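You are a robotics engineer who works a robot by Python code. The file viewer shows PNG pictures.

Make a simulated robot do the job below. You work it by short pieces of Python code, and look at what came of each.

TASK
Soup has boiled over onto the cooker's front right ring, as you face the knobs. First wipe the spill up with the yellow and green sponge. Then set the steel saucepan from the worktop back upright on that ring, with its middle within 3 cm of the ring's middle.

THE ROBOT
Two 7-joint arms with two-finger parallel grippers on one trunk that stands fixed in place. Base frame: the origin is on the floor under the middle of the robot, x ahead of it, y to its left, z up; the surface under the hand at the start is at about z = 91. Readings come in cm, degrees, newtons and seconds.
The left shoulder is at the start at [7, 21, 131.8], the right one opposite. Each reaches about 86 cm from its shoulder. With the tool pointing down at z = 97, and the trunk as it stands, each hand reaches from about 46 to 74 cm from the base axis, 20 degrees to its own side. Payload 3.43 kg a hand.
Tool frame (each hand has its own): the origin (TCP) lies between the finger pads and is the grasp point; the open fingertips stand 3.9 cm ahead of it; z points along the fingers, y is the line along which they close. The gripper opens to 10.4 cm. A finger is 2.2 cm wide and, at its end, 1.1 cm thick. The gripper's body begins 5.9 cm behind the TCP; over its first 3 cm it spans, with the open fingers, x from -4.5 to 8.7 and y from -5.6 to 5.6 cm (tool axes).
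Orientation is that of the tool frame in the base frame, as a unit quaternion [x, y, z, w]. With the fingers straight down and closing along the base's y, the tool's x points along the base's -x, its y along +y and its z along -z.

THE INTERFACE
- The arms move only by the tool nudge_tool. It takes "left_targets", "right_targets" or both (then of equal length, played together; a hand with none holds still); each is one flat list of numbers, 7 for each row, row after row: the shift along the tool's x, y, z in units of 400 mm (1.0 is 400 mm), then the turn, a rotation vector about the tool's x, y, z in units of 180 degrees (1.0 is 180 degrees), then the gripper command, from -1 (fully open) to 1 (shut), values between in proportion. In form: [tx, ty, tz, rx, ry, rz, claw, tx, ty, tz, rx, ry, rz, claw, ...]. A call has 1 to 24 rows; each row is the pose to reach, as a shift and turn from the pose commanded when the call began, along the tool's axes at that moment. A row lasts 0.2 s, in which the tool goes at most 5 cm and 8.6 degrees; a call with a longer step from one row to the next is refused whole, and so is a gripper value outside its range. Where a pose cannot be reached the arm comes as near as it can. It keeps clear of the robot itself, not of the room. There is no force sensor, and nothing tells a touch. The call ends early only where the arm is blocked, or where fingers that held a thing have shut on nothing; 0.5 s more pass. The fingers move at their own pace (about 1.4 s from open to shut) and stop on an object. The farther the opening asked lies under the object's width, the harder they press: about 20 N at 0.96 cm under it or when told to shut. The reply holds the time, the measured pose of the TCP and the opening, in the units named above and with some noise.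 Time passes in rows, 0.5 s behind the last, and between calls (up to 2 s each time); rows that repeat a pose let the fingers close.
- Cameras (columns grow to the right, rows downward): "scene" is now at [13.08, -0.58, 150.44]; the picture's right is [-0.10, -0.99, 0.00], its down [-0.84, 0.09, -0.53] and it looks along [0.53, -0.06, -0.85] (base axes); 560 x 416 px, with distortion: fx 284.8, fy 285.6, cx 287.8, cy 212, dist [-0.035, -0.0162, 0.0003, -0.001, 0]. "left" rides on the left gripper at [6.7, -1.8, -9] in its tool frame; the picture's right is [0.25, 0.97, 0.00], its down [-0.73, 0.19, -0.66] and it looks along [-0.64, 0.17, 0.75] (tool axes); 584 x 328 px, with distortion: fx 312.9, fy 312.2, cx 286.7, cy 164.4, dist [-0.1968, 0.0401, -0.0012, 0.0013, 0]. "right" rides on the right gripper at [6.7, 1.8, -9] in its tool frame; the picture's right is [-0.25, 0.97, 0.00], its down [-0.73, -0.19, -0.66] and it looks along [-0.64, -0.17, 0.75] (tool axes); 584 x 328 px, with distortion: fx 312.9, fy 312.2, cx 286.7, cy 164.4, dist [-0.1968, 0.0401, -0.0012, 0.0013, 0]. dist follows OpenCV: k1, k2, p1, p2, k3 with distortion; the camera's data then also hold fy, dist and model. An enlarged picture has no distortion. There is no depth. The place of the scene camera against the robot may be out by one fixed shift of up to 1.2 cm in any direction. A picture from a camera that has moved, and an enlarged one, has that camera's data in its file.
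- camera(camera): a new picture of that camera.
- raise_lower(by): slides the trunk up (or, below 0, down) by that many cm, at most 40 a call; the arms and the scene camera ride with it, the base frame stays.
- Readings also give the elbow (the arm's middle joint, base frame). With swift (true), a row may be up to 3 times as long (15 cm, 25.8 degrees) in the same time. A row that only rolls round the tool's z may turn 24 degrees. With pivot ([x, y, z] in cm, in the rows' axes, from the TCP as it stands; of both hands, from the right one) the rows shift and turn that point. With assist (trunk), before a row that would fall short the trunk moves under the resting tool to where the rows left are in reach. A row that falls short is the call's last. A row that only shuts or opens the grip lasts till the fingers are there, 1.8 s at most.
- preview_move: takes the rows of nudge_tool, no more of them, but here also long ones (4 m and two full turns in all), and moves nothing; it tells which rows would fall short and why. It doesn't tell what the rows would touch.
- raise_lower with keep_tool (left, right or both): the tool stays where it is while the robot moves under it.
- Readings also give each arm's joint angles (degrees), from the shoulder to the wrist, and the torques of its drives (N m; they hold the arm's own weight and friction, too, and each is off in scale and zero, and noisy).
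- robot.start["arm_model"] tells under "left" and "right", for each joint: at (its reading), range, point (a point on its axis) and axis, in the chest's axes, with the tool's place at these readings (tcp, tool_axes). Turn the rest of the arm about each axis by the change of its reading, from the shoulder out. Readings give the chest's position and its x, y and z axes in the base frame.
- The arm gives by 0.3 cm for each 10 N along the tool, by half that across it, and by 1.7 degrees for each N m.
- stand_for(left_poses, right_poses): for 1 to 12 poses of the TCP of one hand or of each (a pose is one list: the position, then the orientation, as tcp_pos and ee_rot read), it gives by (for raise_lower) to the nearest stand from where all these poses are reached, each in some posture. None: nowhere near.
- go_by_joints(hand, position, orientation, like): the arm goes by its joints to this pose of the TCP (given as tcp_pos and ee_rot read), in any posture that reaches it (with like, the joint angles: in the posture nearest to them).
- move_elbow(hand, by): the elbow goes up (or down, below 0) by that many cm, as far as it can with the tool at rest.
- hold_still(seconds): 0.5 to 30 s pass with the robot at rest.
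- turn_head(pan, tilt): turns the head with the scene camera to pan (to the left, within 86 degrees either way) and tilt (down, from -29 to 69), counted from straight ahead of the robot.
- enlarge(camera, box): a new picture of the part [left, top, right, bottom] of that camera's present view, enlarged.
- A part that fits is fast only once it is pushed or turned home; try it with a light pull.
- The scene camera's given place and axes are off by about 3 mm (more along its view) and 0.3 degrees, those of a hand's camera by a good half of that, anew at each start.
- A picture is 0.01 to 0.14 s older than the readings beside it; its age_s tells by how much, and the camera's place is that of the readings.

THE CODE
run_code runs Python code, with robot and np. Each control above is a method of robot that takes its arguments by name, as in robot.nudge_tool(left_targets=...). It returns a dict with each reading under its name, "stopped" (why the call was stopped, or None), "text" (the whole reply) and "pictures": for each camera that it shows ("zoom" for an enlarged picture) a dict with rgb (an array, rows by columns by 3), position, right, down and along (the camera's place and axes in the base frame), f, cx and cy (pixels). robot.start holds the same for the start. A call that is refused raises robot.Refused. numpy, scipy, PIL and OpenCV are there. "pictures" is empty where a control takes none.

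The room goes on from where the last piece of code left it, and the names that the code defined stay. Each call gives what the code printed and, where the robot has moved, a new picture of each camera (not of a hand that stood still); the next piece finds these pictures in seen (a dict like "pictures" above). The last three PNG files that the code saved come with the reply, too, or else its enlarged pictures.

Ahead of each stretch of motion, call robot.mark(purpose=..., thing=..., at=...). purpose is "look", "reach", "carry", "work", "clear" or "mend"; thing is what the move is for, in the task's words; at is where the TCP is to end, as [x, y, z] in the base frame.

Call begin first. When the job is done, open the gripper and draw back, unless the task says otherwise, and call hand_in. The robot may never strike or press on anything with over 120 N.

Request:
begin()

```text
The code runs in /workdir/runs/start0.
clock: 0.0
left_tcp_pos: [44.93, 32.98, 123.68]
left_ee_rot: [0.0, 1.0, -0.001, -0.001]
left_opening: 10.41
left_joint angles: [-27.2, 141.2, 30.0, 110.9, -63.3, 37.1, 145.9]
left_joint torques: [14.08, 6.65, 5.75, -4.67, 0.07, -0.07, -0.02]
left_elbow: [22.22, 42.1, 156.16]
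right_tcp_pos: [48.51, -1.05, 123.74]
right_ee_rot: [0.0, 1.0, 0.0, 0.0]
right_opening: 10.4
right_joint angles: [122.9, 6.9, -100.2, 90.8, -83.7, 32.4, 172.8]
right_joint torques: [19.81, 2.46, 6.07, -5.0, 0.18, -0.14, 0.34]
right_elbow: [37.1, -22.45, 150.48]
trunk travel left (down, up): [-81.3, 12.7]
chest position: [0.46, 0.18, 131.82]
chest axes: [[1.0, 0.0, -0.0038], [0.0, 1.0, -0.0014], [0.0038, 0.0014, 1.0]]
head pan, tilt: [-5.9, 57.8]
at 0 s; pictures: scene, right, left
```

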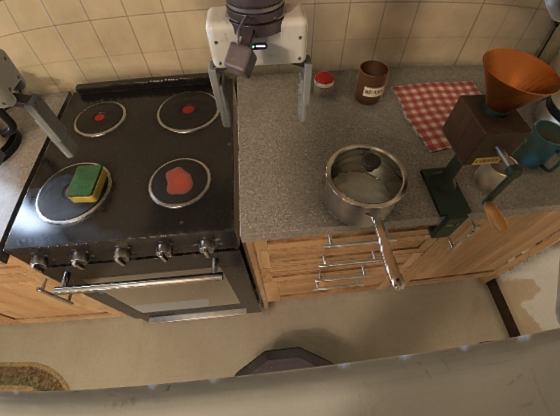

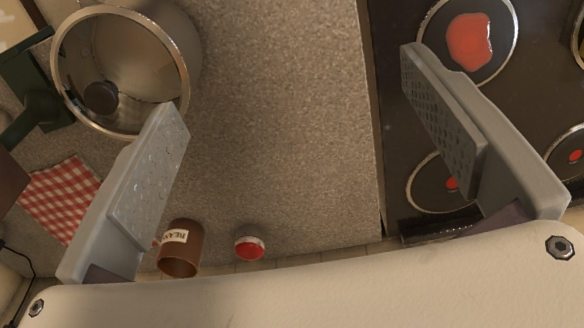

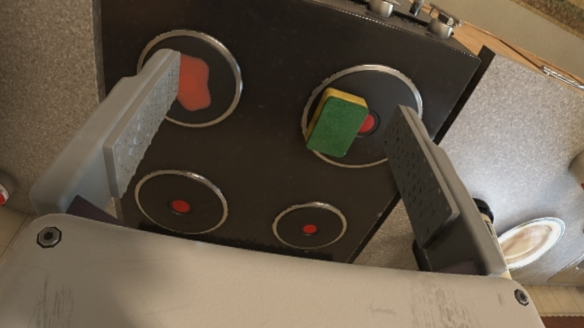

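```python
from PIL import Image
import cv2
S=robot.start
print(S.keys())
for k,v in S['pictures'].items():
    print(k,{a:b for a,b in v.items() if a!='rgb'})
print(S['arm_model'])
z1=robot.enlarge(camera='scene',box=[20,130,140,240])
z2=robot.enlarge(camera='scene',box=[125,135,235,225])
z3=robot.enlarge(camera='scene',box=[300,130,470,300])
for z in (z1,z2,z3):
    print({a:(b if a!='rgb' else b.shape) for a,b in z['pictures']['zoom'].items()})
```

```text
dict_keys(['stopped', 'text', 'clock', 'left_tcp_pos', 'left_ee_rot', 'left_opening', 'left_joint angles', 'left_joint torques', 'left_elbow', 'right_tcp_pos', 'right_ee_rot', 'right_opening', 'right_joint angles', 'right_joint torques', 'right_elbow', 'trunk travel left (down, up)', 'chest position', 'chest axes', 'head pan, tilt', 'pictures', 'arm_model'])
scene {'position': array([ 13.08,  -0.58, 150.44]), 'right': array([-0.103 , -0.9947,  0.0017]), 'down': array([-0.8442,  0.0865, -0.5291]), 'along': array([ 0.5261, -0.056 , -0.8486]), 'f': 284.8, 'cx': 287.8, 'cy': 212.0, 'fy': 285.6, 'dist': array([-0.035 , -0.0162,  0.0003, -0.001 ,  0.    ]), 'model': 'radial', 'age_s': 0.134}
right {'position': array([ 41.76,   0.79, 132.68]), 'right': array([2.530e-01, 9.675e-01, 7.000e-04]), 'down': array([ 0.7301, -0.1914,  0.656 ]), 'along': array([ 0.6348, -0.1654, -0.7547]), 'f': 312.9, 'cx': 286.7, 'cy': 164.4, 'fy': 312.2, 'dist': array([-0.1968,  0.0401, -0.0012,  0.0013,  0.    ]), 'model': 'radial', 'age_s': 0.114}
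left {'position': array([ 38.3 ,  31.35, 132.66]), 'right': array([-2.526e-01,  9.676e-01, -1.000e-04]), 'down': array([0.7299, 0.1906, 0.6565]), 'along': array([ 0.6353,  0.1658, -0.7543]), 'f': 312.9, 'cx': 286.7, 'cy': 164.4, 'fy': 312.2, 'dist': array([-0.1968,  0.0401, -0.0012,  0.0013,  0.    ]), 'model': 'radial', 'age_s': 0.128}
{'left': {'at': [-27.22, 141.16, 30.02, 110.93, -63.29, 37.1, 145.94], 'range': [[-66.0, 170.0], [-23.0, 147.0], [-147.0, 147.0], [2.0, 144.0], [-84.0, 84.0], [-115.0, 115.0], [-172.0, 172.0]], 'point': [[6.5, 13.7, 0.07], [6.5, 20.77, 0.08], [10.26, 27.44, 7.48], [21.82, 41.83, 24.41], [40.04, 30.07, 18.34], [43.86, 32.64, 12.33], [43.9, 32.65, 6.83]], 'axis': [[0.0, -1.0, -0.0014], [0.891, 0.0006, -0.4539], [-0.3536, -0.6262, -0.6949], [0.1993, 0.6754, -0.71], [-0.6567, -0.4457, -0.6083], [-0.56, 0.8285, -0.0024], [-0.0067, -0.0017, 1.0]], 'slides': [False, False, False, False, False, False, False], 'tcp': [44.0, 32.67, -7.62], 'tool_axes': [[-1.0, 0.0001, -0.0067], [0.0, 1.0, 0.0017], [0.0067, 0.0017, -1.0]]}, 'right': {'at': [122.88, 6.89, -100.18, 90.76, -83.7, 32.36, 172.76], 'range': [[-66.0, 170.0], [-23.0, 147.0], [-147.0, 147.0], [2.0, 144.0], [-84.0, 84.0], [-115.0, 115.0], [-172.0, 172.0]], 'point': [[6.5, -14.06, 0.03], [6.5, -21.13, 0.02], [15.36, -22.42, 5.8], [36.62, -22.46, 19.02], [43.26, -0.94, 18.66], [47.33, -1.44, 12.29], [47.37, -1.43, 6.79]], 'axis': [[0.0, -1.0, -0.0014], [0.5461, 0.0011, -0.8377], [0.8317, -0.1207, 0.542], [-0.5198, 0.1743, 0.8363], [0.8342, -0.1077, 0.5409], [0.1261, 0.992, 0.003], [0.0071, 0.0021, -1.0]], 'slides': [False, False, False, False, False, False, False], 'tcp': [47.47, -1.4, -7.65], 'tool_axes': [[-1.0, 0.0001, -0.0071], [0.0001, 1.0, 0.0021], [0.0071, 0.0021, -1.0]]}}
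{'position': array([ 13.08,  -0.58, 150.44]), 'right': array([-0.103 , -0.9947,  0.0017]), 'down': array([-0.8442,  0.0865, -0.5291]), 'along': array([ 0.5261, -0.056 , -0.8486]), 'f': 1016.8, 'cx': 1051.6, 'cy': 309.1, 'age_s': 0.134, 'rgb': (414, 560, 3)}
{'position': array([ 13.08,  -0.58, 150.44]), 'right': array([-0.103 , -0.9947,  0.0017]), 'down': array([-0.8442,  0.0865, -0.5291]), 'along': array([ 0.5261, -0.056 , -0.8486]), 'f': 1292.9, 'cx': 775.1, 'cy': 354.3, 'age_s': 0.134, 'rgb': (414, 560, 3)}
{'position': array([ 13.08,  -0.58, 150.44]), 'right': array([-0.103 , -0.9947,  0.0017]), 'down': array([-0.8442,  0.0865, -0.5291]), 'along': array([ 0.5261, -0.056 , -0.8486]), 'f': 677.9, 'cx': 42.9, 'cy': 199.5, 'age_s': 0.134, 'rgb': (414, 560, 3)}
at 0 s; pictures: 002_zoom.png, 003_zoom.png, 004_zoom.png
```

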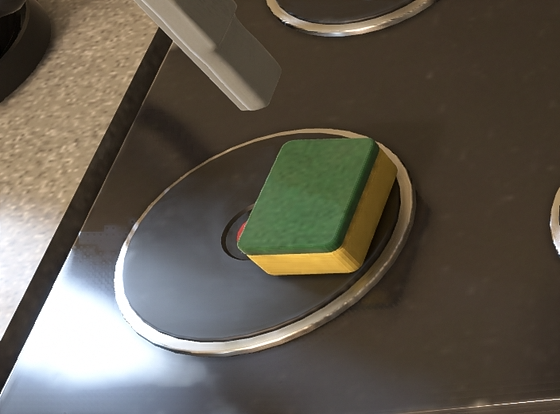

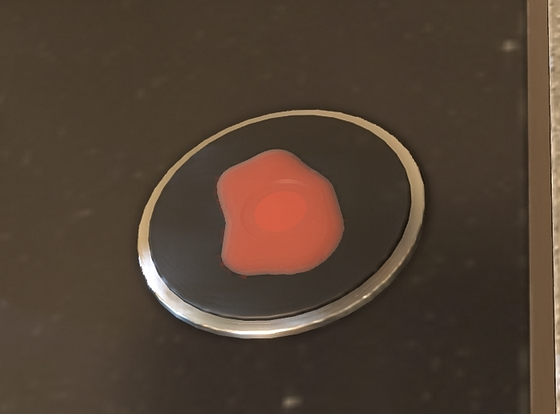

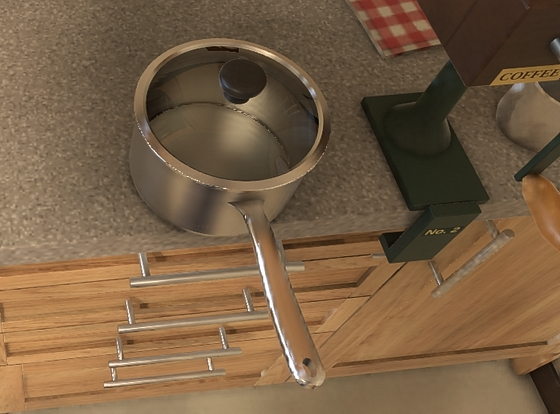

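```python
z4=robot.enlarge(camera='left',box=[280,50,440,180])
z5=robot.enlarge(camera='left',box=[120,15,270,140])
z6=robot.enlarge(camera='right',box=[400,0,540,100])
for z in (z4,z5,z6):
    print({a:(b if a!='rgb' else b.shape) for a,b in z['pictures']['zoom'].items()})
```

```text
{'position': array([ 38.3 ,  31.35, 132.66]), 'right': array([-2.526e-01,  9.676e-01, -1.000e-04]), 'down': array([0.7299, 0.1906, 0.6565]), 'along': array([ 0.6353,  0.1658, -0.7543]), 'f': 729.0, 'cx': 106.9, 'cy': 288.7, 'age_s': 0.128, 'rgb': (327, 584, 3)}
{'position': array([ 38.3 ,  31.35, 132.66]), 'right': array([-2.526e-01,  9.676e-01, -1.000e-04]), 'down': array([0.7299, 0.1906, 0.6565]), 'along': array([ 0.6353,  0.1658, -0.7543]), 'f': 712.7, 'cx': 524.9, 'cy': 382.9, 'age_s': 0.128, 'rgb': (327, 584, 3)}
{'position': array([ 41.76,   0.79, 132.68]), 'right': array([2.530e-01, 9.675e-01, 7.000e-04]), 'down': array([ 0.7301, -0.1914,  0.656 ]), 'along': array([ 0.6348, -0.1654, -0.7547]), 'f': 744.8, 'cx': -221.7, 'cy': 486.0, 'age_s': 0.114, 'rgb': (327, 584, 3)}
at 0 s; pictures: 005_zoom.png, 006_zoom.png, 007_zoom.png
```

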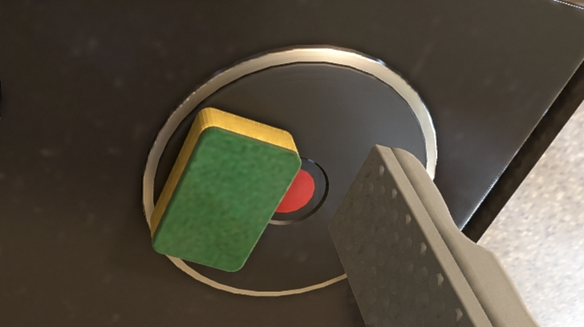

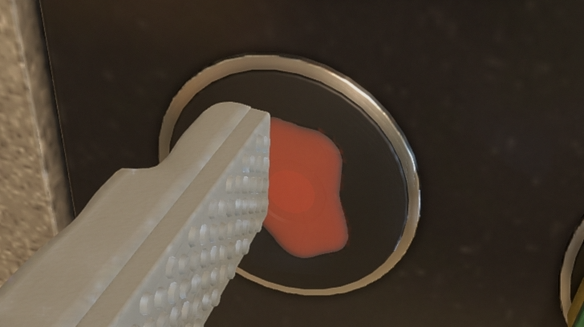

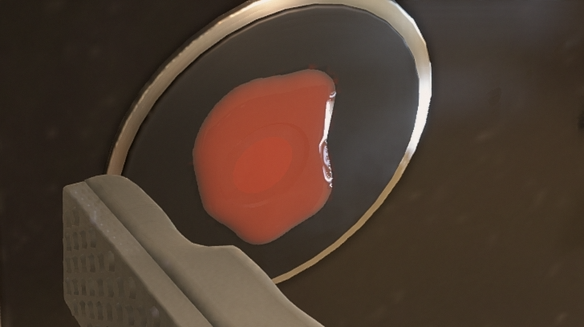

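```python
z7=robot.enlarge(camera='right',box=[20,0,240,160])
z8=robot.enlarge(camera='scene',box=[0,200,260,330])
z9=robot.enlarge(camera='scene',box=[345,195,425,300])
for z in (z7,z8,z9):
    print({a:(b if a!='rgb' else b.shape) for a,b in z['pictures']['zoom'].items()})
```

```text
{'position': array([ 41.76,   0.79, 132.68]), 'right': array([2.530e-01, 9.675e-01, 7.000e-04]), 'down': array([ 0.7301, -0.1914,  0.656 ]), 'along': array([ 0.6348, -0.1654, -0.7547]), 'f': 499.7, 'cx': 601.6, 'cy': 334.3, 'age_s': 0.114, 'rgb': (327, 584, 3)}
{'position': array([ 13.08,  -0.58, 150.44]), 'right': array([-0.103 , -0.9947,  0.0017]), 'down': array([-0.8442,  0.0865, -0.5291]), 'along': array([ 0.5261, -0.056 , -0.8486]), 'f': 561.5, 'cx': 614.7, 'cy': 93.7, 'age_s': 0.134, 'rgb': (414, 560, 3)}
{'position': array([ 13.08,  -0.58, 150.44]), 'right': array([-0.103 , -0.9947,  0.0017]), 'down': array([-0.8442,  0.0865, -0.5291]), 'along': array([ 0.5261, -0.056 , -0.8486]), 'f': 1108.9, 'cx': -103.0, 'cy': 66.8, 'age_s': 0.134, 'rgb': (414, 560, 3)}
at 0 s; pictures: 008_zoom.png, 009_zoom.png, 010_zoom.png
```

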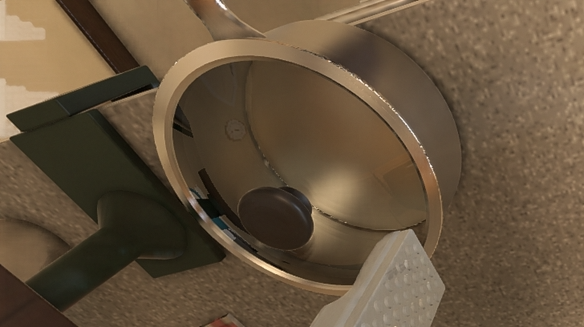

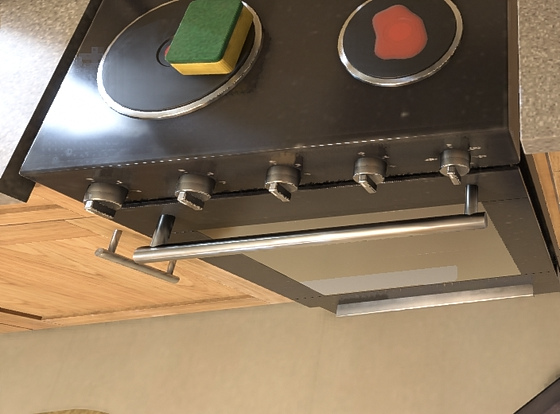

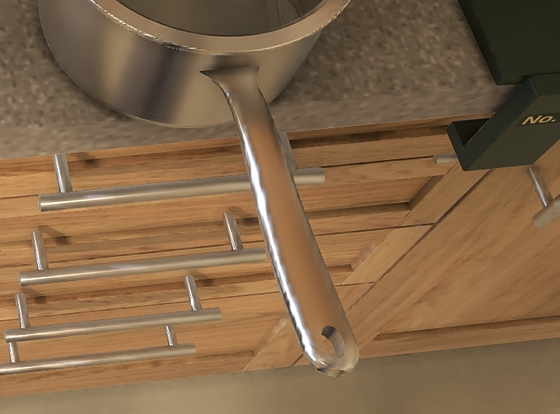

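```python
from scipy.spatial.transform import Rotation as R, Slerp
from scipy.optimize import least_squares
np.set_printoptions(precision=2,suppress=True,linewidth=150)
def Z(z): return z['pictures']['zoom']
def ray(c,u,v):
    if 'dist' in c and c['dist'] is not None:
        K=np.array([[c['f'],0,c['cx']],[0,c.get('fy',c['f']),c['cy']],[0,0,1]])
        p=cv2.undistortPointsIter(np.array([[[u,v]]],float),K,np.array(c['dist']),None,None,(3,50,1e-9))[0,0]
        x,y=p
    else:
        x=(u-c['cx'])/c['f'];y=(v-c['cy'])/c['f']
    d=c['along']+x*c['right']+y*c['down']
    return np.array(c['position']),d/np.linalg.norm(d)
def onz(c,u,v,z):
    o,d=ray(c,u,v); return o+d*(z-o[2])/d[2]
def proj(c,P):
    P=np.atleast_2d(P)-c['position']
    x=P@c['right']/(P@c['along']);y=P@c['down']/(P@c['along'])
    if 'dist' in c and c['dist'] is not None:
        k1,k2,p1,p2,k3=c['dist'];r2=x*x+y*y;k=1+k1*r2+k2*r2**2+k3*r2**3
        x,y=x*k+2*p1*x*y+p2*(r2+2*x*x),y*k+p1*(r2+2*y*y)+2*p2*x*y
    return np.stack([c['cx']+c['f']*x,c['cy']+c.get('fy',c['f'])*y],1)
def tri(*obs):
    A=np.zeros((3,3));b=np.zeros(3);rs=[]
    for c,u,v in obs:
        o,d=ray(c,u,v);M=np.eye(3)-np.outer(d,d);A+=M;b+=M@o;rs.append((M,o))
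    p=np.linalg.solve(A,b)
    return p,[round(float(np.linalg.norm(M@(p-o))),2) for M,o in rs]
print('ring ctr',tri((Z(z2),280,211),(Z(z5),291,191),(Z(z6),263,165)))
print('sponge top corners')
print(tri((Z(z1),239,251),(Z(z4),301,157)))
print(tri((Z(z1),339,249),(Z(z4),208,127)))
print(tri((Z(z1),377,140),(Z(z4),153,248)))
print(tri((Z(z1),287,141),(Z(z4),238,271)))
print('sponge bottom')
print(tri((Z(z1),356,271),(Z(z4),205,108)))
print(tri((Z(z1),267,274),(Z(z4),291,134)))
print('knob',tri((Z(z3),242,78),(Z(z7),275,218)))
sc=S['pictures']['scene'];lc=S['pictures']['left'];rc=S['pictures']['right']
print('back right',tri((sc,188.5,109.5),(lc,180,206.5),(rc,453,184)))
print('back left',tri((sc,100,117.5),(lc,310,229),(rc,576,156)))
print('handle root',tri((Z(z3),246,205),(Z(z7),238,37)))
```

```text
ring ctr (array([60.99, 22.41, 92.31]), [0.43, 0.15, 0.4])
sponge top corners
(array([56.09, 47.35, 96.87]), [0.1, 0.1])
(array([56.29, 41.88, 95.81]), [0.05, 0.05])
(array([64.98, 41.22, 96.43]), [0.16, 0.16])
(array([64.8 , 46.75, 97.2 ]), [0.14, 0.14])
sponge bottom
(array([56.18, 41.98, 93.57]), [0.05, 0.05])
(array([56.16, 47.34, 94.13]), [0.11, 0.11])
knob (array([ 50.72, -21.59, 106.22]), [0.36, 0.36])
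back right (array([89.45, 22.26, 91.96]), [0.62, 0.3, 0.39])
back left (array([88.65, 49.59, 92.51]), [0.45, 0.21, 0.25])
handle root (array([ 42.32, -21.61,  99.13]), [0.24, 0.24])
at 0 s; pictures: none, as the robot has not moved
```

```python
def rect(c,z,x0,x1,y0,y1,s=20,grid=2):
    xs=np.arange(x1,x0,-1/s);ys=np.arange(y1,y0,-1/s)
    X,Y=np.meshgrid(xs,ys,indexing='ij')
    uv=proj(c,np.stack([X.ravel(),Y.ravel(),np.full(X.size,z)],1)).astype(np.float32)
    im=cv2.remap(np.ascontiguousarray(c['rgb']),uv[:,0].reshape(X.shape),uv[:,1].reshape(X.shape),cv2.INTER_CUBIC)
    if grid:
        ov=im.copy()
        for x in np.arange(np.ceil(x0/grid)*grid,x1,grid):
            r=int(round((x1-x)*s));cv2.line(ov,(0,r),(im.shape[1],r),(0,255,255),1);cv2.putText(im,'%g'%x,(0,r-2),0,0.35,(255,255,255),1);cv2.putText(ov,'%g'%x,(0,r-2),0,0.35,(255,255,255),1)
        for y in np.arange(np.ceil(y0/grid)*grid,y1,grid):
            r=int(round((y1-y)*s));cv2.line(ov,(r,0),(r,im.shape[0]),(0,255,255),1);cv2.putText(im,'%g'%y,(r+1,10),0,0.35,(255,255,255),1);cv2.putText(ov,'%g'%y,(r+1,10),0,0.35,(255,255,255),1)
        im=cv2.addWeighted(im,.75,ov,.25,0)
    return im
Image.fromarray(np.hstack([rect(Z(z),92.7,50,72,11,33) for z in (z2,z5,z6)])).save('a.png')
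Image.fromarray(np.vstack([np.hstack([rect(Z(z),h,48,72,37,62) for z in (z1,z4)]) for h in (92.7,96.2)])).save('b.png')
Image.fromarray(np.hstack([rect(Z(z),101.5,22,64,-34,-8) for z in (z3,z7)])).save('c.png')
```

```text
at 0 s; pictures: a.png, b.png, c.png
```

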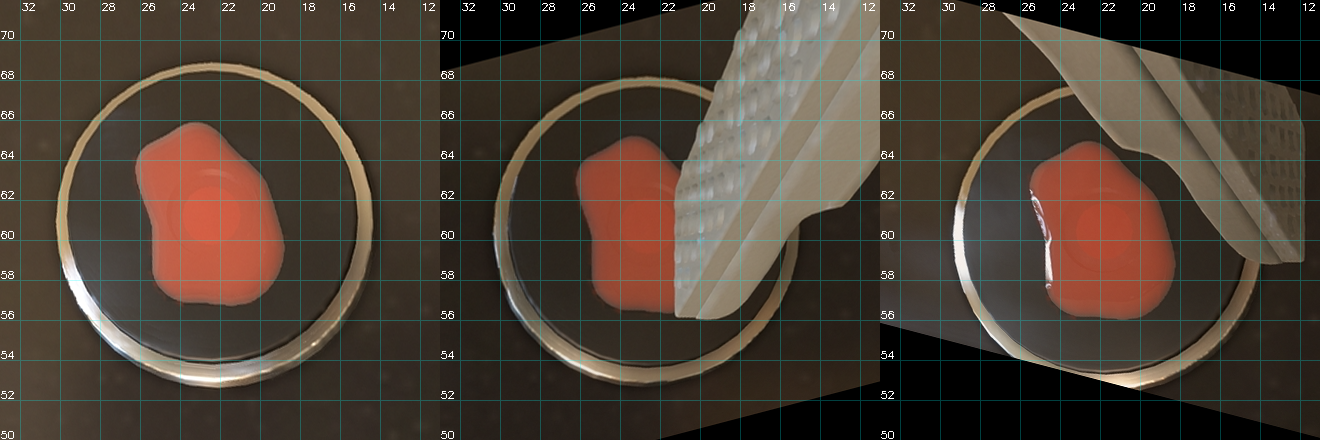

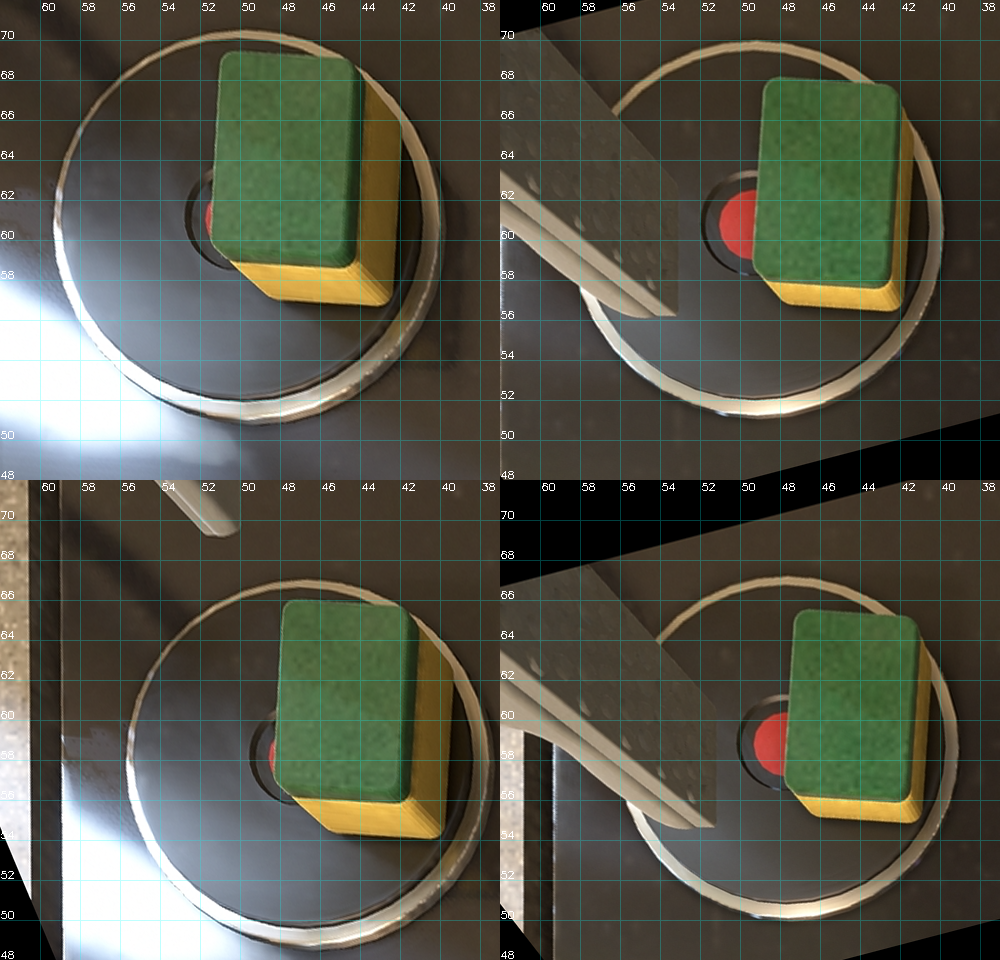

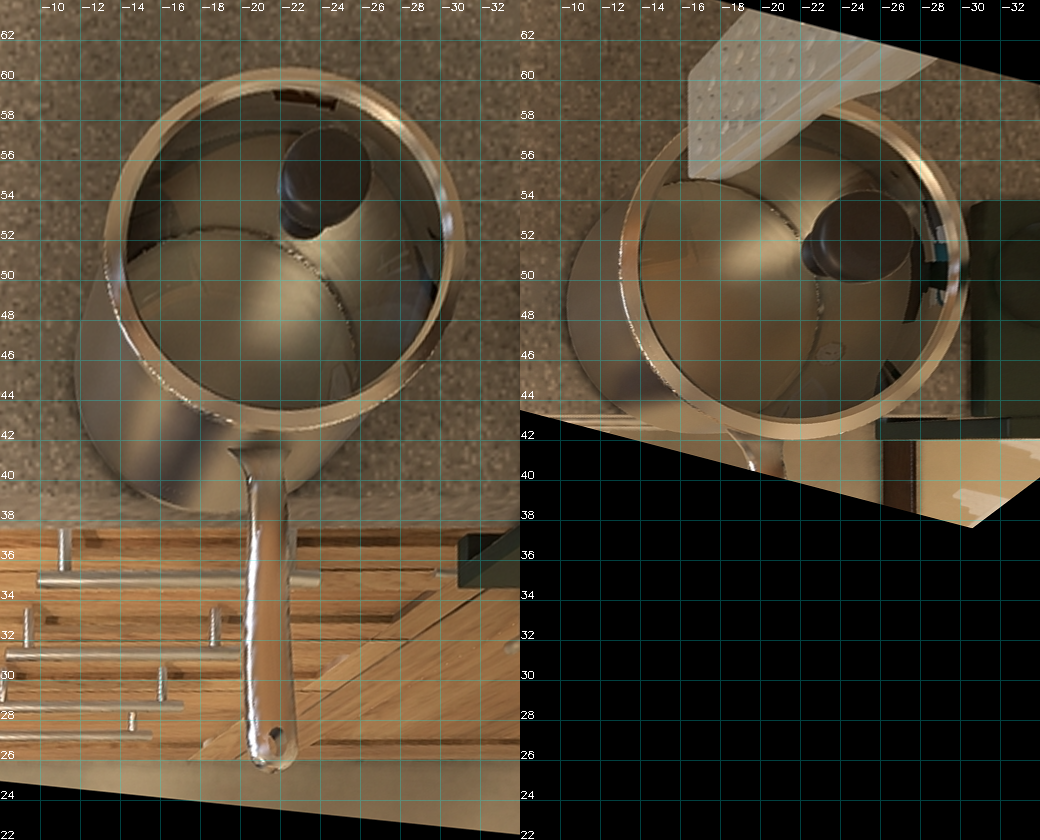

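```python
g1=robot.enlarge(camera='scene',box=[180,0,340,135])
g2=robot.enlarge(camera='scene',box=[0,40,110,170])
for n,g,h in (('a',g1,'right'),('b',g2,'left')):
    c=Z(g);im=cv2.resize(c['rgb'],None,fx=2,fy=2,interpolation=cv2.INTER_CUBIC)
    p=np.array(S[h+'_tcp_pos']);Rm=R.from_quat(S[h+'_ee_rot'])
    pts=[[sx*1.1,sy*5.2,zz] for sx in(-1,1) for sy in(-1,1) for zz in (3.9,0,-3.9)]+[[x,y,-5.9] for x in (-4.5,4.5) for y in(-5.6,5.6)]+[[6.7,1.8 if h=='right' else -1.8,-9]]
    for uv in proj(c,p+Rm.apply(pts)):
        cv2.circle(im,tuple(int(round(t)) for t in uv*2+.5),3,(0,255,0),-1)
    Image.fromarray(im).save(n+'.png')
```

```text
at 0 s; pictures: a.png, b.png
```

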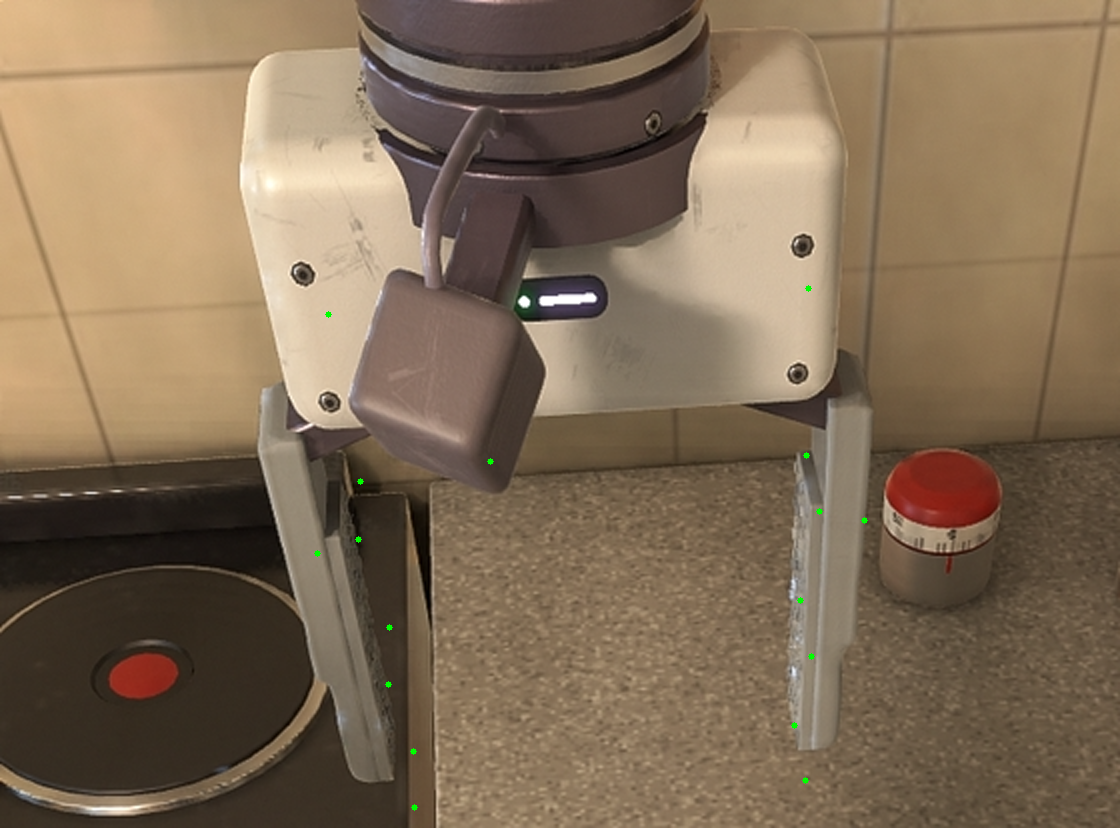

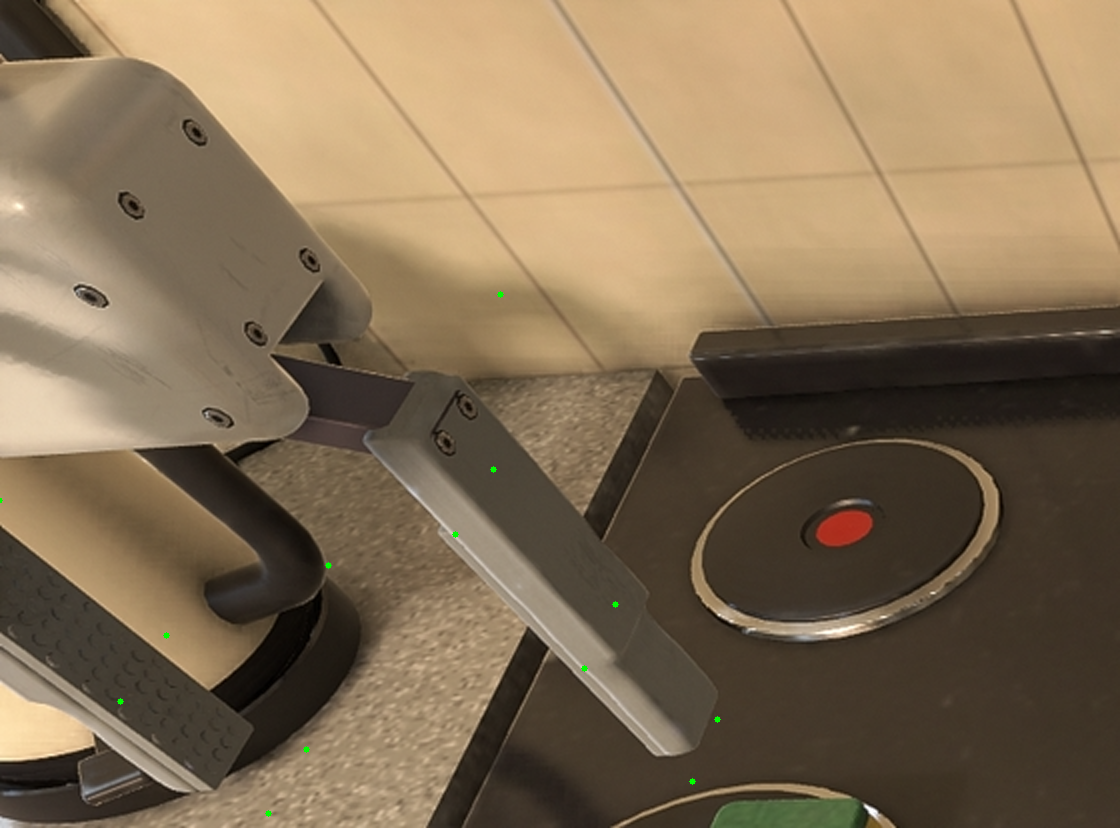

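```python
h1=robot.enlarge(camera='left',box=[20,20,520,300])
h2=robot.enlarge(camera='right',box=[50,20,570,300])
ims=[]
for n,g,h in (('a',h1,'left'),('b',h2,'right')):
    c=Z(g);im=cv2.resize(c['rgb'],None,fx=2,fy=2,interpolation=cv2.INTER_CUBIC)
    p=np.array(S[h+'_tcp_pos']);Rm=R.from_quat(S[h+'_ee_rot'])
    pts=[[sx*1.1,sy*5.2,zz] for sx in(-1,1) for sy in(-1,1) for zz in (3.9,0,-3.9)]
    for uv in proj(c,p+Rm.apply(pts)):
        cv2.circle(im,tuple(int(round(t)) for t in uv*2+.5),2,(0,255,0),-1)
    Image.fromarray(im).save(n+'.png')
```

```text
at 0 s; pictures: a.png, b.png
```

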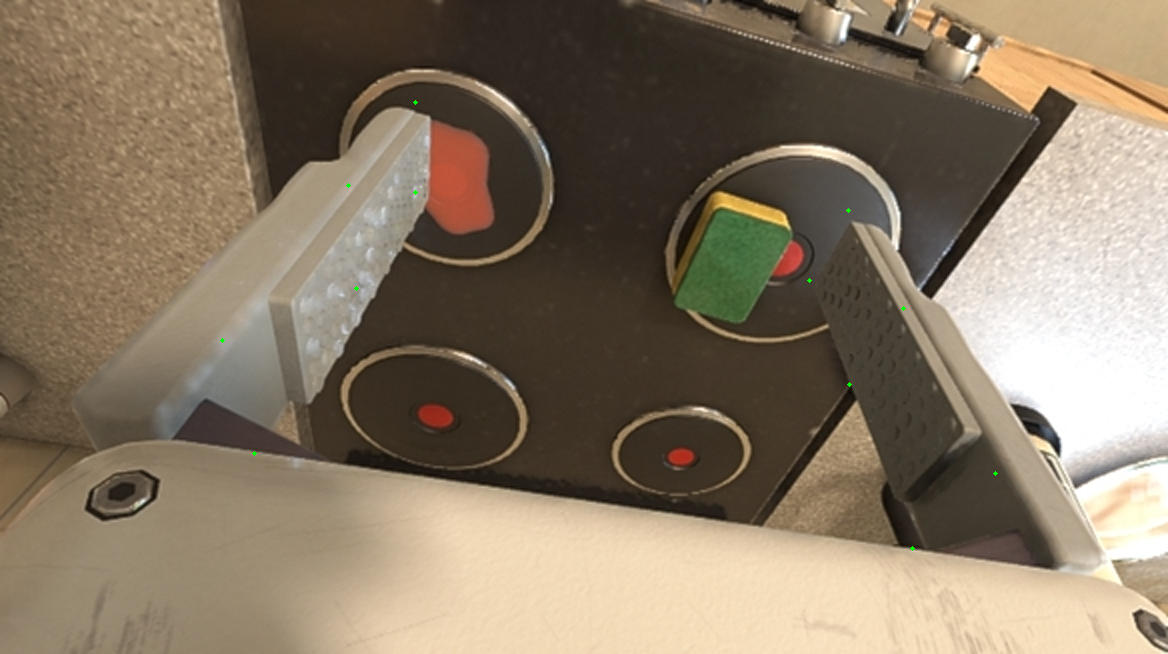

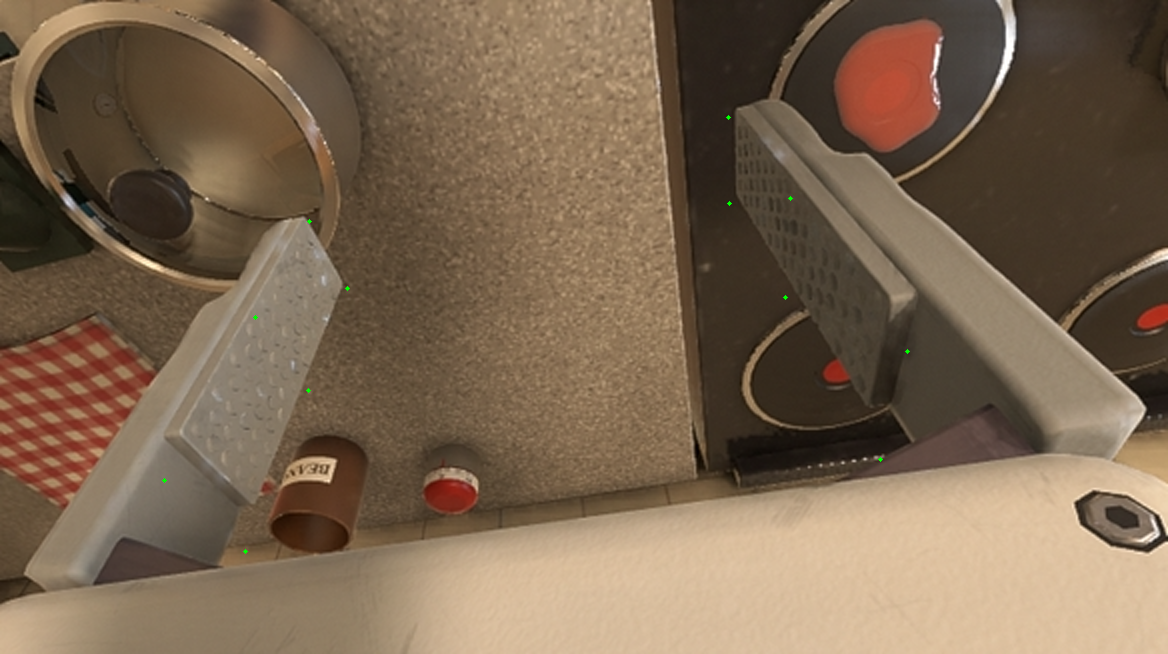

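```python
def zoomat(cam,u,v,w=40):
    W,H=(560,416) if cam=='scene' else (584,328)
    h=w*H/W
    return Z(robot.enlarge(camera=cam,box=[int(max(0,u-w)),int(max(0,v-h)),int(min(W,u+w)),int(min(H,v+h))]))
def redc(c):
    im=c['rgb'].astype(float);m=((im[...,0]>1.9*im[...,1])&(im[...,0]>110)).astype(np.uint8)
    n,l,st,ce=cv2.connectedComponentsWithStats(m);i=1+np.argmax(st[1:,4]);return ce[i],st[i,4]
feat={}
for nm,lst in dict(br=[('scene',188.5,109.5),('left',180,206.5)],bl=[('scene',100,117.5),('left',310,229),('right',560,156)]).items():
    feat[nm]=[]
    for cam,u,v in lst:
        c=zoomat(cam,u,v,30);ce,a=redc(c);print(nm,cam,ce,a);feat[nm].append((cam,c,*ce))
feat['fr']=[('scene',Z(z2),280,211),('left',Z(z5),291,191),('right',Z(z6),263,165)]
feat['s1']=[('scene',Z(z1),239,251),('left',Z(z4),301,157)]
feat['knob']=[('scene',Z(z3),243,78),('right',Z(z7),275,218)]
feat['tipspill']=[('scene',Z(z2),281,149),('left',Z(z5),305,258),('right',Z(z6),256,245)]
def hh(u,v): return ((u-.5)/2,(v-.5)/2)
fing=[('left',Z(h1),'left',[(1,-1,'t',431,117),(-1,-1,'t',429,203),(1,1,'t',855,223),(-1,1,'t',817,290),(1,-1,'r',292,301),(-1,-1,'r',307,404),(1,1,'r',968,431),(-1,1,'r',905,499)]),
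('right',Z(h2),'right',[(1,-1,'t',303,218),(-1,-1,'t',343,285),(1,1,'t',735,110),(-1,1,'t',737,197),(1,-1,'r',180,433),(-1,-1,'r',250,503),(1,1,'r',893,297),(-1,1,'r',873,404)]),
('scene',Z(g1),'right',[(1,1,'t',394,779),(1,-1,'t',799,750),(1,1,'r',339,531),(-1,1,'r',338,476),(1,-1,'r',812,503),(-1,-1,'r',797,451)]),
('scene',Z(g2),'left',[(1,1,'t',216,790),(-1,1,'t',254,727)])]
def corr(c,d):
    M=np.stack([c['right'],c['down'],c['along']],1)
    c2=dict(c);c2['position']=c['position']+M@d[:3]
    M2=M@R.from_rotvec(np.radians(d[3:6])).as_matrix()
    c2['right'],c2['down'],c2['along']=M2.T
    return c2
names=list(feat);x0=np.r_[np.zeros(18),-2.,1.1,np.concatenate([tri(*[o[1:] for o in feat[n]])[0] for n in names])]
idx=dict(scene=0,left=6,right=12)
def res(x):
    r=list(x[:18]/np.array([.6,.6,.7,.25,.25,.25]+[.15,.15,.25,.15,.15,.15]*2))+[(x[19]-1.1)/.05]
    for cam,c,h,ps in fing:
        cc=corr(c,x[idx[cam]:idx[cam]+6]);p=np.array(S[h+'_tcp_pos']);Rm=R.from_quat(S[h+'_ee_rot'])
        for sx,sy,t,u,v in ps:
            P=p+Rm.apply([sx*x[19],sy*5.2,3.9 if t=='t' else x[18]])
            o,d=ray(cc,*hh(u,v));r+=list(np.cross(P-o,d)/.12)
    for i,n in enumerate(names):
        P=x[20+3*i:23+3*i]
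        for cam,c,u,v in feat[n]:
            o,d=ray(corr(c,x[idx[cam]:idx[cam]+6]),u,v);r+=list(np.cross(P-o,d)/(.08 if n in('br','bl','fr') else .2))
    return np.array(r)
so=least_squares(res,x0);x=so.x
sd=np.sqrt(np.diag(np.linalg.inv(so.jac.T@so.jac)))
print(so.cost);print(x[:18].reshape(3,6),x[18:20])
for i,n in enumerate(names): print(n,x[20+3*i:23+3*i],sd[20+3*i:23+3*i])
CAL={k:x[i:i+6].copy() for k,i in idx.items()}
def C(c,cam): return corr(c,CAL[cam])
zr=x[20+3*2+2]
Image.fromarray(np.hstack([rect(C(Z(z),k),zr,50,72,11,33) for z,k in ((z2,'scene'),(z5,'left'),(z6,'right'))])).save('a.png')
Image.fromarray(np.vstack([np.hstack([rect(C(Z(z),k),h,48,72,37,62) for z,k in ((z1,'scene'),(z4,'left'))]) for h in (zr,zr+3.4)])).save('b.png')
Image.fromarray(np.hstack([rect(C(Z(z),k),101.5,22,64,-34,-8) for z,k in ((z3,'scene'),(z7,'right'))])).save('c.png')
```

```text
br scene [285.81 213.72] 5745
br left [306.17 161.29] 13201
bl scene [282.07 213.75] 3499
bl left [287.93 164.37] 8070
bl right [484.29 161.13] 7737
12.274102715897792
[[ 0.22  0.33  1.08 -0.22 -0.02  0.17]
 [-0.22 -0.14 -0.24  0.08 -0.04 -0.09]
 [-0.03  0.05  0.38 -0.03  0.03  0.  ]] [-2.94  1.07]
br [88.88 22.05 91.81] [0.39 0.12 0.33]
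bl [88.76 49.36 91.92] [0.46 0.29 0.38]
fr [61.01 22.08 91.86] [0.15 0.09 0.23]
s1 [56.91 47.89 94.88] [0.49 0.5  0.76]
knob [ 51.2  -22.28 104.8 ] [0.33 0.37 0.52]
tipspill [66.3  22.93 90.88] [0.31 0.17 0.41]
at 0 s; pictures: a.png, b.png, c.png
```

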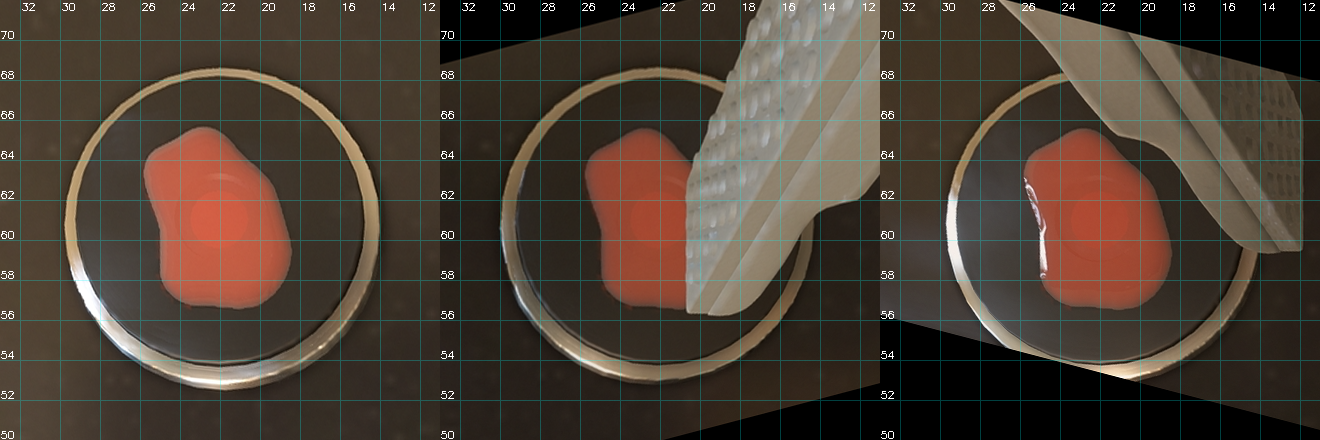

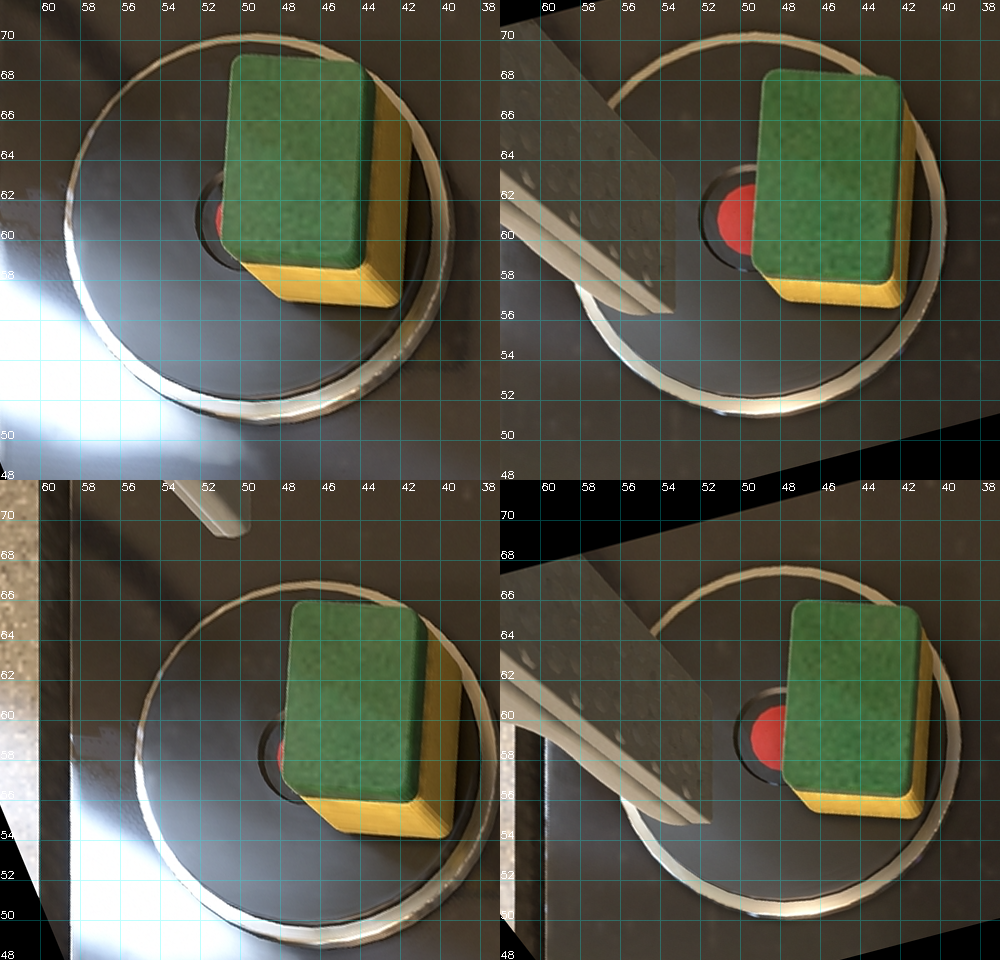

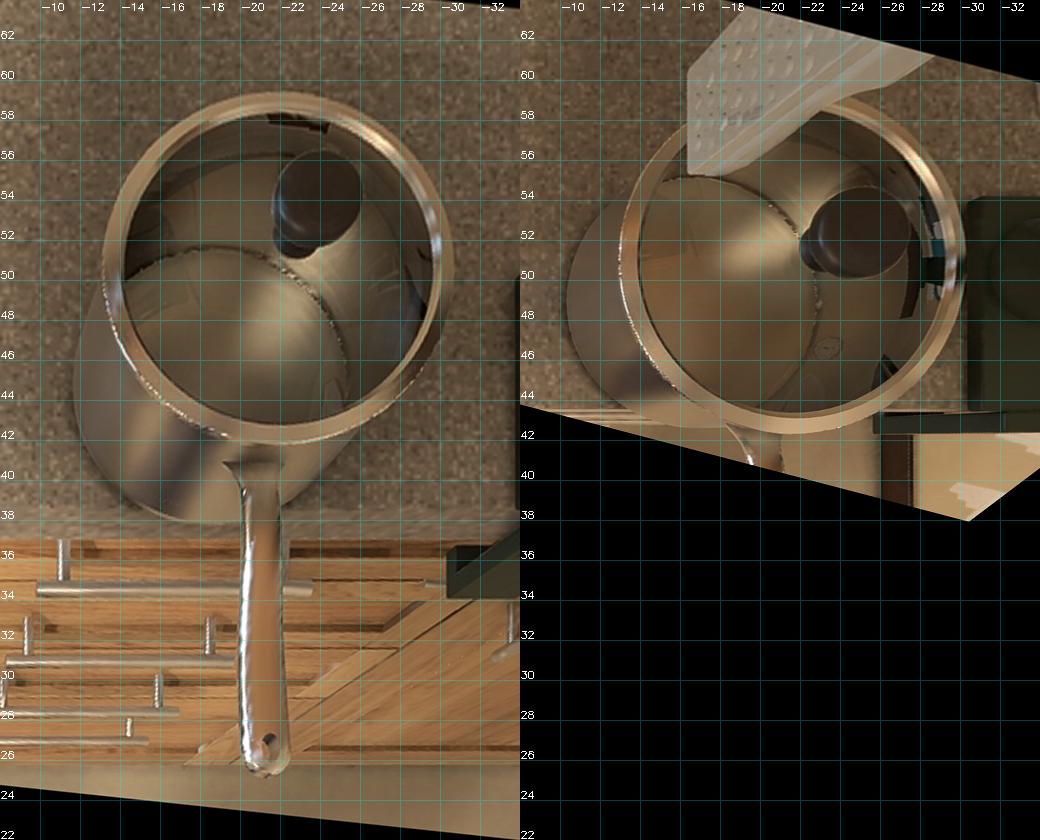

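```python
DOWN=R.from_quat([0,1,0,0])
def ori(yaw=0,pitch=0): # pitch>0: fingers lean toward +x (before yaw)
    return R.from_euler('z',yaw,degrees=True)*R.from_euler('y',-pitch,degrees=True)*DOWN
cmd={h:[np.array(S[h+'_tcp_pos']),R.from_quat(S[h+'_ee_rot']),-1.] for h in('left','right')}
def claw(w): return float(np.clip(1-2*w/10.4,-1,1))
def rows_of(h,poses):
    p0,R0,_=cmd[h];out=[]
    for p,Rr,g in poses:
        out+=list(R0.inv().apply(np.array(p)-p0)/40)+list((R0.inv()*Rr).as_rotvec()/np.pi)+[g]
    return [float(v) for v in out]
def path(h,wps,v=4.0,w=7.0,smooth=2.0,ease=True,start=None):
    W=[start or cmd[h]]+list(wps)
    P=np.array([np.array(a[0],float) for a in W]);G=np.array([a[2] for a in W]);Rs=R.concatenate([a[1] for a in W])
    T=[0]
    for i in range(1,len(W)):
        vv=W[i][3] if len(W[i])>3 else v
        T.append(T[-1]+max(np.linalg.norm(P[i]-P[i-1])/vv,np.degrees((W[i-1][1].inv()*W[i][1]).magnitude())/w,1e-3))
    T=np.array(T);sl=Slerp(T,Rs);s=smooth
    n=int(np.ceil(T[-1]+s));ts=np.linspace(-s/2,T[-1]+s/2,n+1)[1:];out=[]
    for t in ts:
        tt=np.clip(t+np.linspace(-s/2,s/2,21),0,T[-1])
        out.append((np.array([np.interp(tt,T,P[:,k]).mean() for k in range(3)]),sl(tt).mean(),float(np.clip(np.interp(tt,T,G).mean(),-1,1))))
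    return out
last=S
def show(r,h):
    print('stopped',r['stopped'],'t',r['clock'],'pos',r[h+'_tcp_pos'],'cmd',cmd[h][0],'roterr',np.degrees((R.from_quat(r[h+'_ee_rot'])*cmd[h][1].inv()).as_rotvec()),'open',r[h+'_opening'])
    print(' q',r[h+'_joint angles'],'tau',r[h+'_joint torques'],'chest',r['chest position'])
def play(h,poses,**kw):
    global last
    assert len(poses)<=24,len(poses)
    r=robot.nudge_tool(**{h+'_targets':rows_of(h,poses)},**kw)
    if r['stopped'] is None: cmd[h]=[np.array(poses[-1][0],float),poses[-1][1],poses[-1][2]]
    else:
        print(r['text']);cmd[h]=[np.array(r[h+'_tcp_pos']),R.from_quat(r[h+'_ee_rot']),poses[-1][2]]
    last=r;show(r,h);return r
def prev(h,poses):
    r=robot.preview_move(**{h+'_targets':rows_of(h,poses)});print(r['text']);return r
AM=S['arm_model']
def fk(h,q,chest=None,axes=None,full=False):
    m=AM[h];Rc=np.eye(3);t=np.zeros(3);pts=[];axs=[]
    for i in range(7):
        a=np.array(m['axis'][i]);a=a/np.linalg.norm(a);p=np.array(m['point'][i])
        pts.append(Rc@p+t);axs.append(Rc@a)
        Ri=R.from_rotvec(a*np.radians(q[i]-m['at'][i])).as_matrix()
        t=t+Rc@(p-Ri@p);Rc=Rc@Ri
    A=np.array(S['chest axes'] if axes is None else axes).T;c=np.array(S['chest position'] if chest is None else chest)
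    tcp=A@(Rc@np.array(m['tcp'])+t)+c;Rt=A@Rc@np.array(m['tool_axes']).T
    if full: return tcp,Rt,np.array(pts)@A.T+c,np.array(axs)@A.T
    return tcp,Rt
print(fk('left',S['left_joint angles']))
Rs_=ori(-2)
r=prev('left',[([58,43,108],Rs_,-1),([61,44.6,97.5],Rs_,-1),([61,44.6,102],Rs_,0),([61,27,102],Rs_,0),([61,27,97.5],Rs_,0),([64,19,97.5],Rs_,0),([57,18,97.5],Rs_,0),([57,26,97.5],Rs_,0)])
```

```text
(array([ 44.45,  32.85, 124.01]), array([[-1.,  0.,  0.],
       [ 0.,  1.,  0.],
       [-0.,  0., -1.]]))
left hand would fall short: row 2, 3, 4, 5, 6, 7, 8 (row 2: joint 1, 2 at its end (1 is at the shoulder); short by 7.5 cm and 0.0 degrees; another posture of the arm reaches the last pose; with assist the robot looks for a place from which the rows are in reach)
at 0 s; pictures: scene
```

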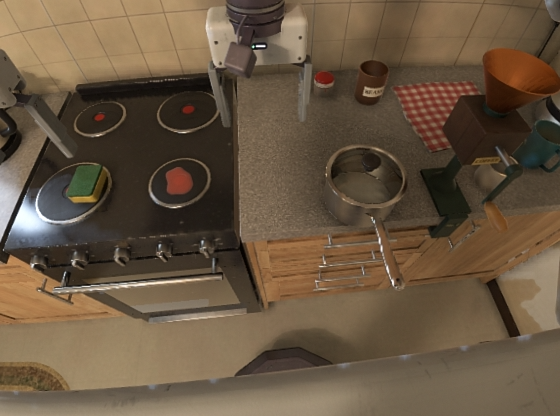

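```python
def ik(h,p,Rr,q0,dz=0,wreg=.004,margin=2):
    lo,hi=np.array(AM[h]['range']).T;lo=lo+margin;hi=hi-margin
    ch=np.array(S['chest position'])+[0,0,dz];Rm=Rr.as_matrix();q0=np.clip(np.array(q0,float),lo+1e-3,hi-1e-3)
    def f(q):
        t,Rt=fk(h,q,ch);return np.r_[t-p,np.degrees(R.from_matrix(Rt@Rm.T).as_rotvec())*.4,wreg*(q-q0)]
    def J(q):
        t,Rt,pts,axs=fk(h,q,ch,full=True)
        return np.vstack([np.cross(axs,t-pts).T*np.pi/180,axs.T*.4,wreg*np.eye(7)])
    s=least_squares(f,q0,J,bounds=(lo,hi),max_nfev=60);return s.x,np.linalg.norm(s.fun[:6])
def marg(h,q):
    lo,hi=np.array(AM[h]['range']).T;return np.minimum(q-lo,hi-q)
def track(h,poses,q,dz=0,n=4):
    out=[]
    for (p0,R0),(p1,R1) in zip(poses[:-1],poses[1:]):
        sl=Slerp([0,1],R.concatenate([R0,R1]));em=0
        for s in np.linspace(0,1,n+1)[1:]:
            q,e=ik(h,np.array(p0)*(1-s)+np.array(p1)*s,sl(s),q,dz);em=max(e,em)
        out.append((q,em))
    return out
for dz in (0,-8,-12,-16):
    print('dz',dz)
    for q,e in track('left',[(np.array(S['left_tcp_pos'])+[0,0,dz],DOWN),([61,44.6,104],Rs_),([61,44.6,97.5],Rs_),([61,27,102],Rs_),([64,19,97.5],Rs_),([57,18,97.5],Rs_),([57,26,97.5],Rs_)],S['left_joint angles'],dz):
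        print(q.round(0),round(e,2))
rng=np.random.default_rng(0)
def allik(h,p,Rr,dz=0,n=30):
    lo,hi=np.array(AM[h]['range']).T;out=[]
    for i in range(n):
        q,e=ik(h,np.array(p,float),Rr,rng.uniform(lo,hi),dz,wreg=.001)
        if e<.2 and not any(np.abs(q-o).max()<15 for o in out): out.append(q)
    return out
for q in allik('left',[61,44.6,97.5],Rs_): print(q.round(0),fk('left',q,full=True)[2][3])
```

```text
dz 0
[-64. 145.  18.  69. -36.  35. 129.] 2.79
[-64. 145.   9.  78. -21.  27. 137.] 5.75
[-64. 145.  37.  91. -42.  17. 144.] 6.16
[-64. 145.  36.  98. -32.  10. 150.] 12.7
[-64. 145.  37. 105. -35.   8. 155.] 11.89
[-64. 145.  30.  99. -35.  12. 149.] 8.82
dz -8
[-64. 145.  35.  57. -63.  38. 110.] 1.47
[-64. 145.  21.  67. -41.  36. 126.] 2.34
[-64. 145.  51.  85. -61.  21. 138.] 3.95
[-64. 145.  47.  94. -46.  15. 148.] 9.53
[-64. 145.  50. 102. -51.  13. 154.] 8.7
[-64. 145.  45.  94. -54.  18. 145.] 5.52
dz -12
[-64. 145.  44.  51. -77.  34. 100.] 1.65
[-64. 145.  29.  61. -55.  38. 116.] 1.61
[-64. 145.  59.  81. -71.  22. 133.] 3.54
[-64. 145.  54.  91. -54.  17. 146.] 8.56
[-64. 145.  57. 100. -60.  16. 153.] 7.72
[-64. 145.  53.  91. -64.  20. 142.] 4.53
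dz -16
[-61. 145.  47.  49. -82.  33.  97.] 2.29
[-64. 145.  38.  55. -69.  37. 106.] 1.97
[-64. 145.  67.  78. -81.  21. 129.] 3.53
[-64. 145.  61.  89. -62.  18. 144.] 7.99
[-64. 145.  65.  97. -68.  18. 151.] 7.16
[-64. 145.  61.  87. -74.  21. 138.] 3.97
[  95.   31. -145.   43.  -52.   39.  113.] [ 38.53  37.48 132.26]
[  96.   17.  145.   46.   46.   41. -169.] [ 40.52  32.88 133.07]
[  50.   19.    5.   52.   31. -106.  -50.] [ 34.69  32.76 112.83]
[ 77.  16.  32.   4.  72. -61. -95.] [ 40.36  32.45 127.07]
[  90.   30. -130.   32.  -66.   33.   98.] [ 38.98  36.46 129.77]
[  84.   24.  132.   12.   74.   37. -136.] [ 38.06  37.55 126.64]
[  59.   24.   24.   33.  -65. -100.   30.] [ 35.61  36.65 117.61]
[  49.   18.   17.   56.   -5. -107.  -21.] [ 33.98  32.79 111.85]
at 0 s; pictures: none, as the robot has not moved
```

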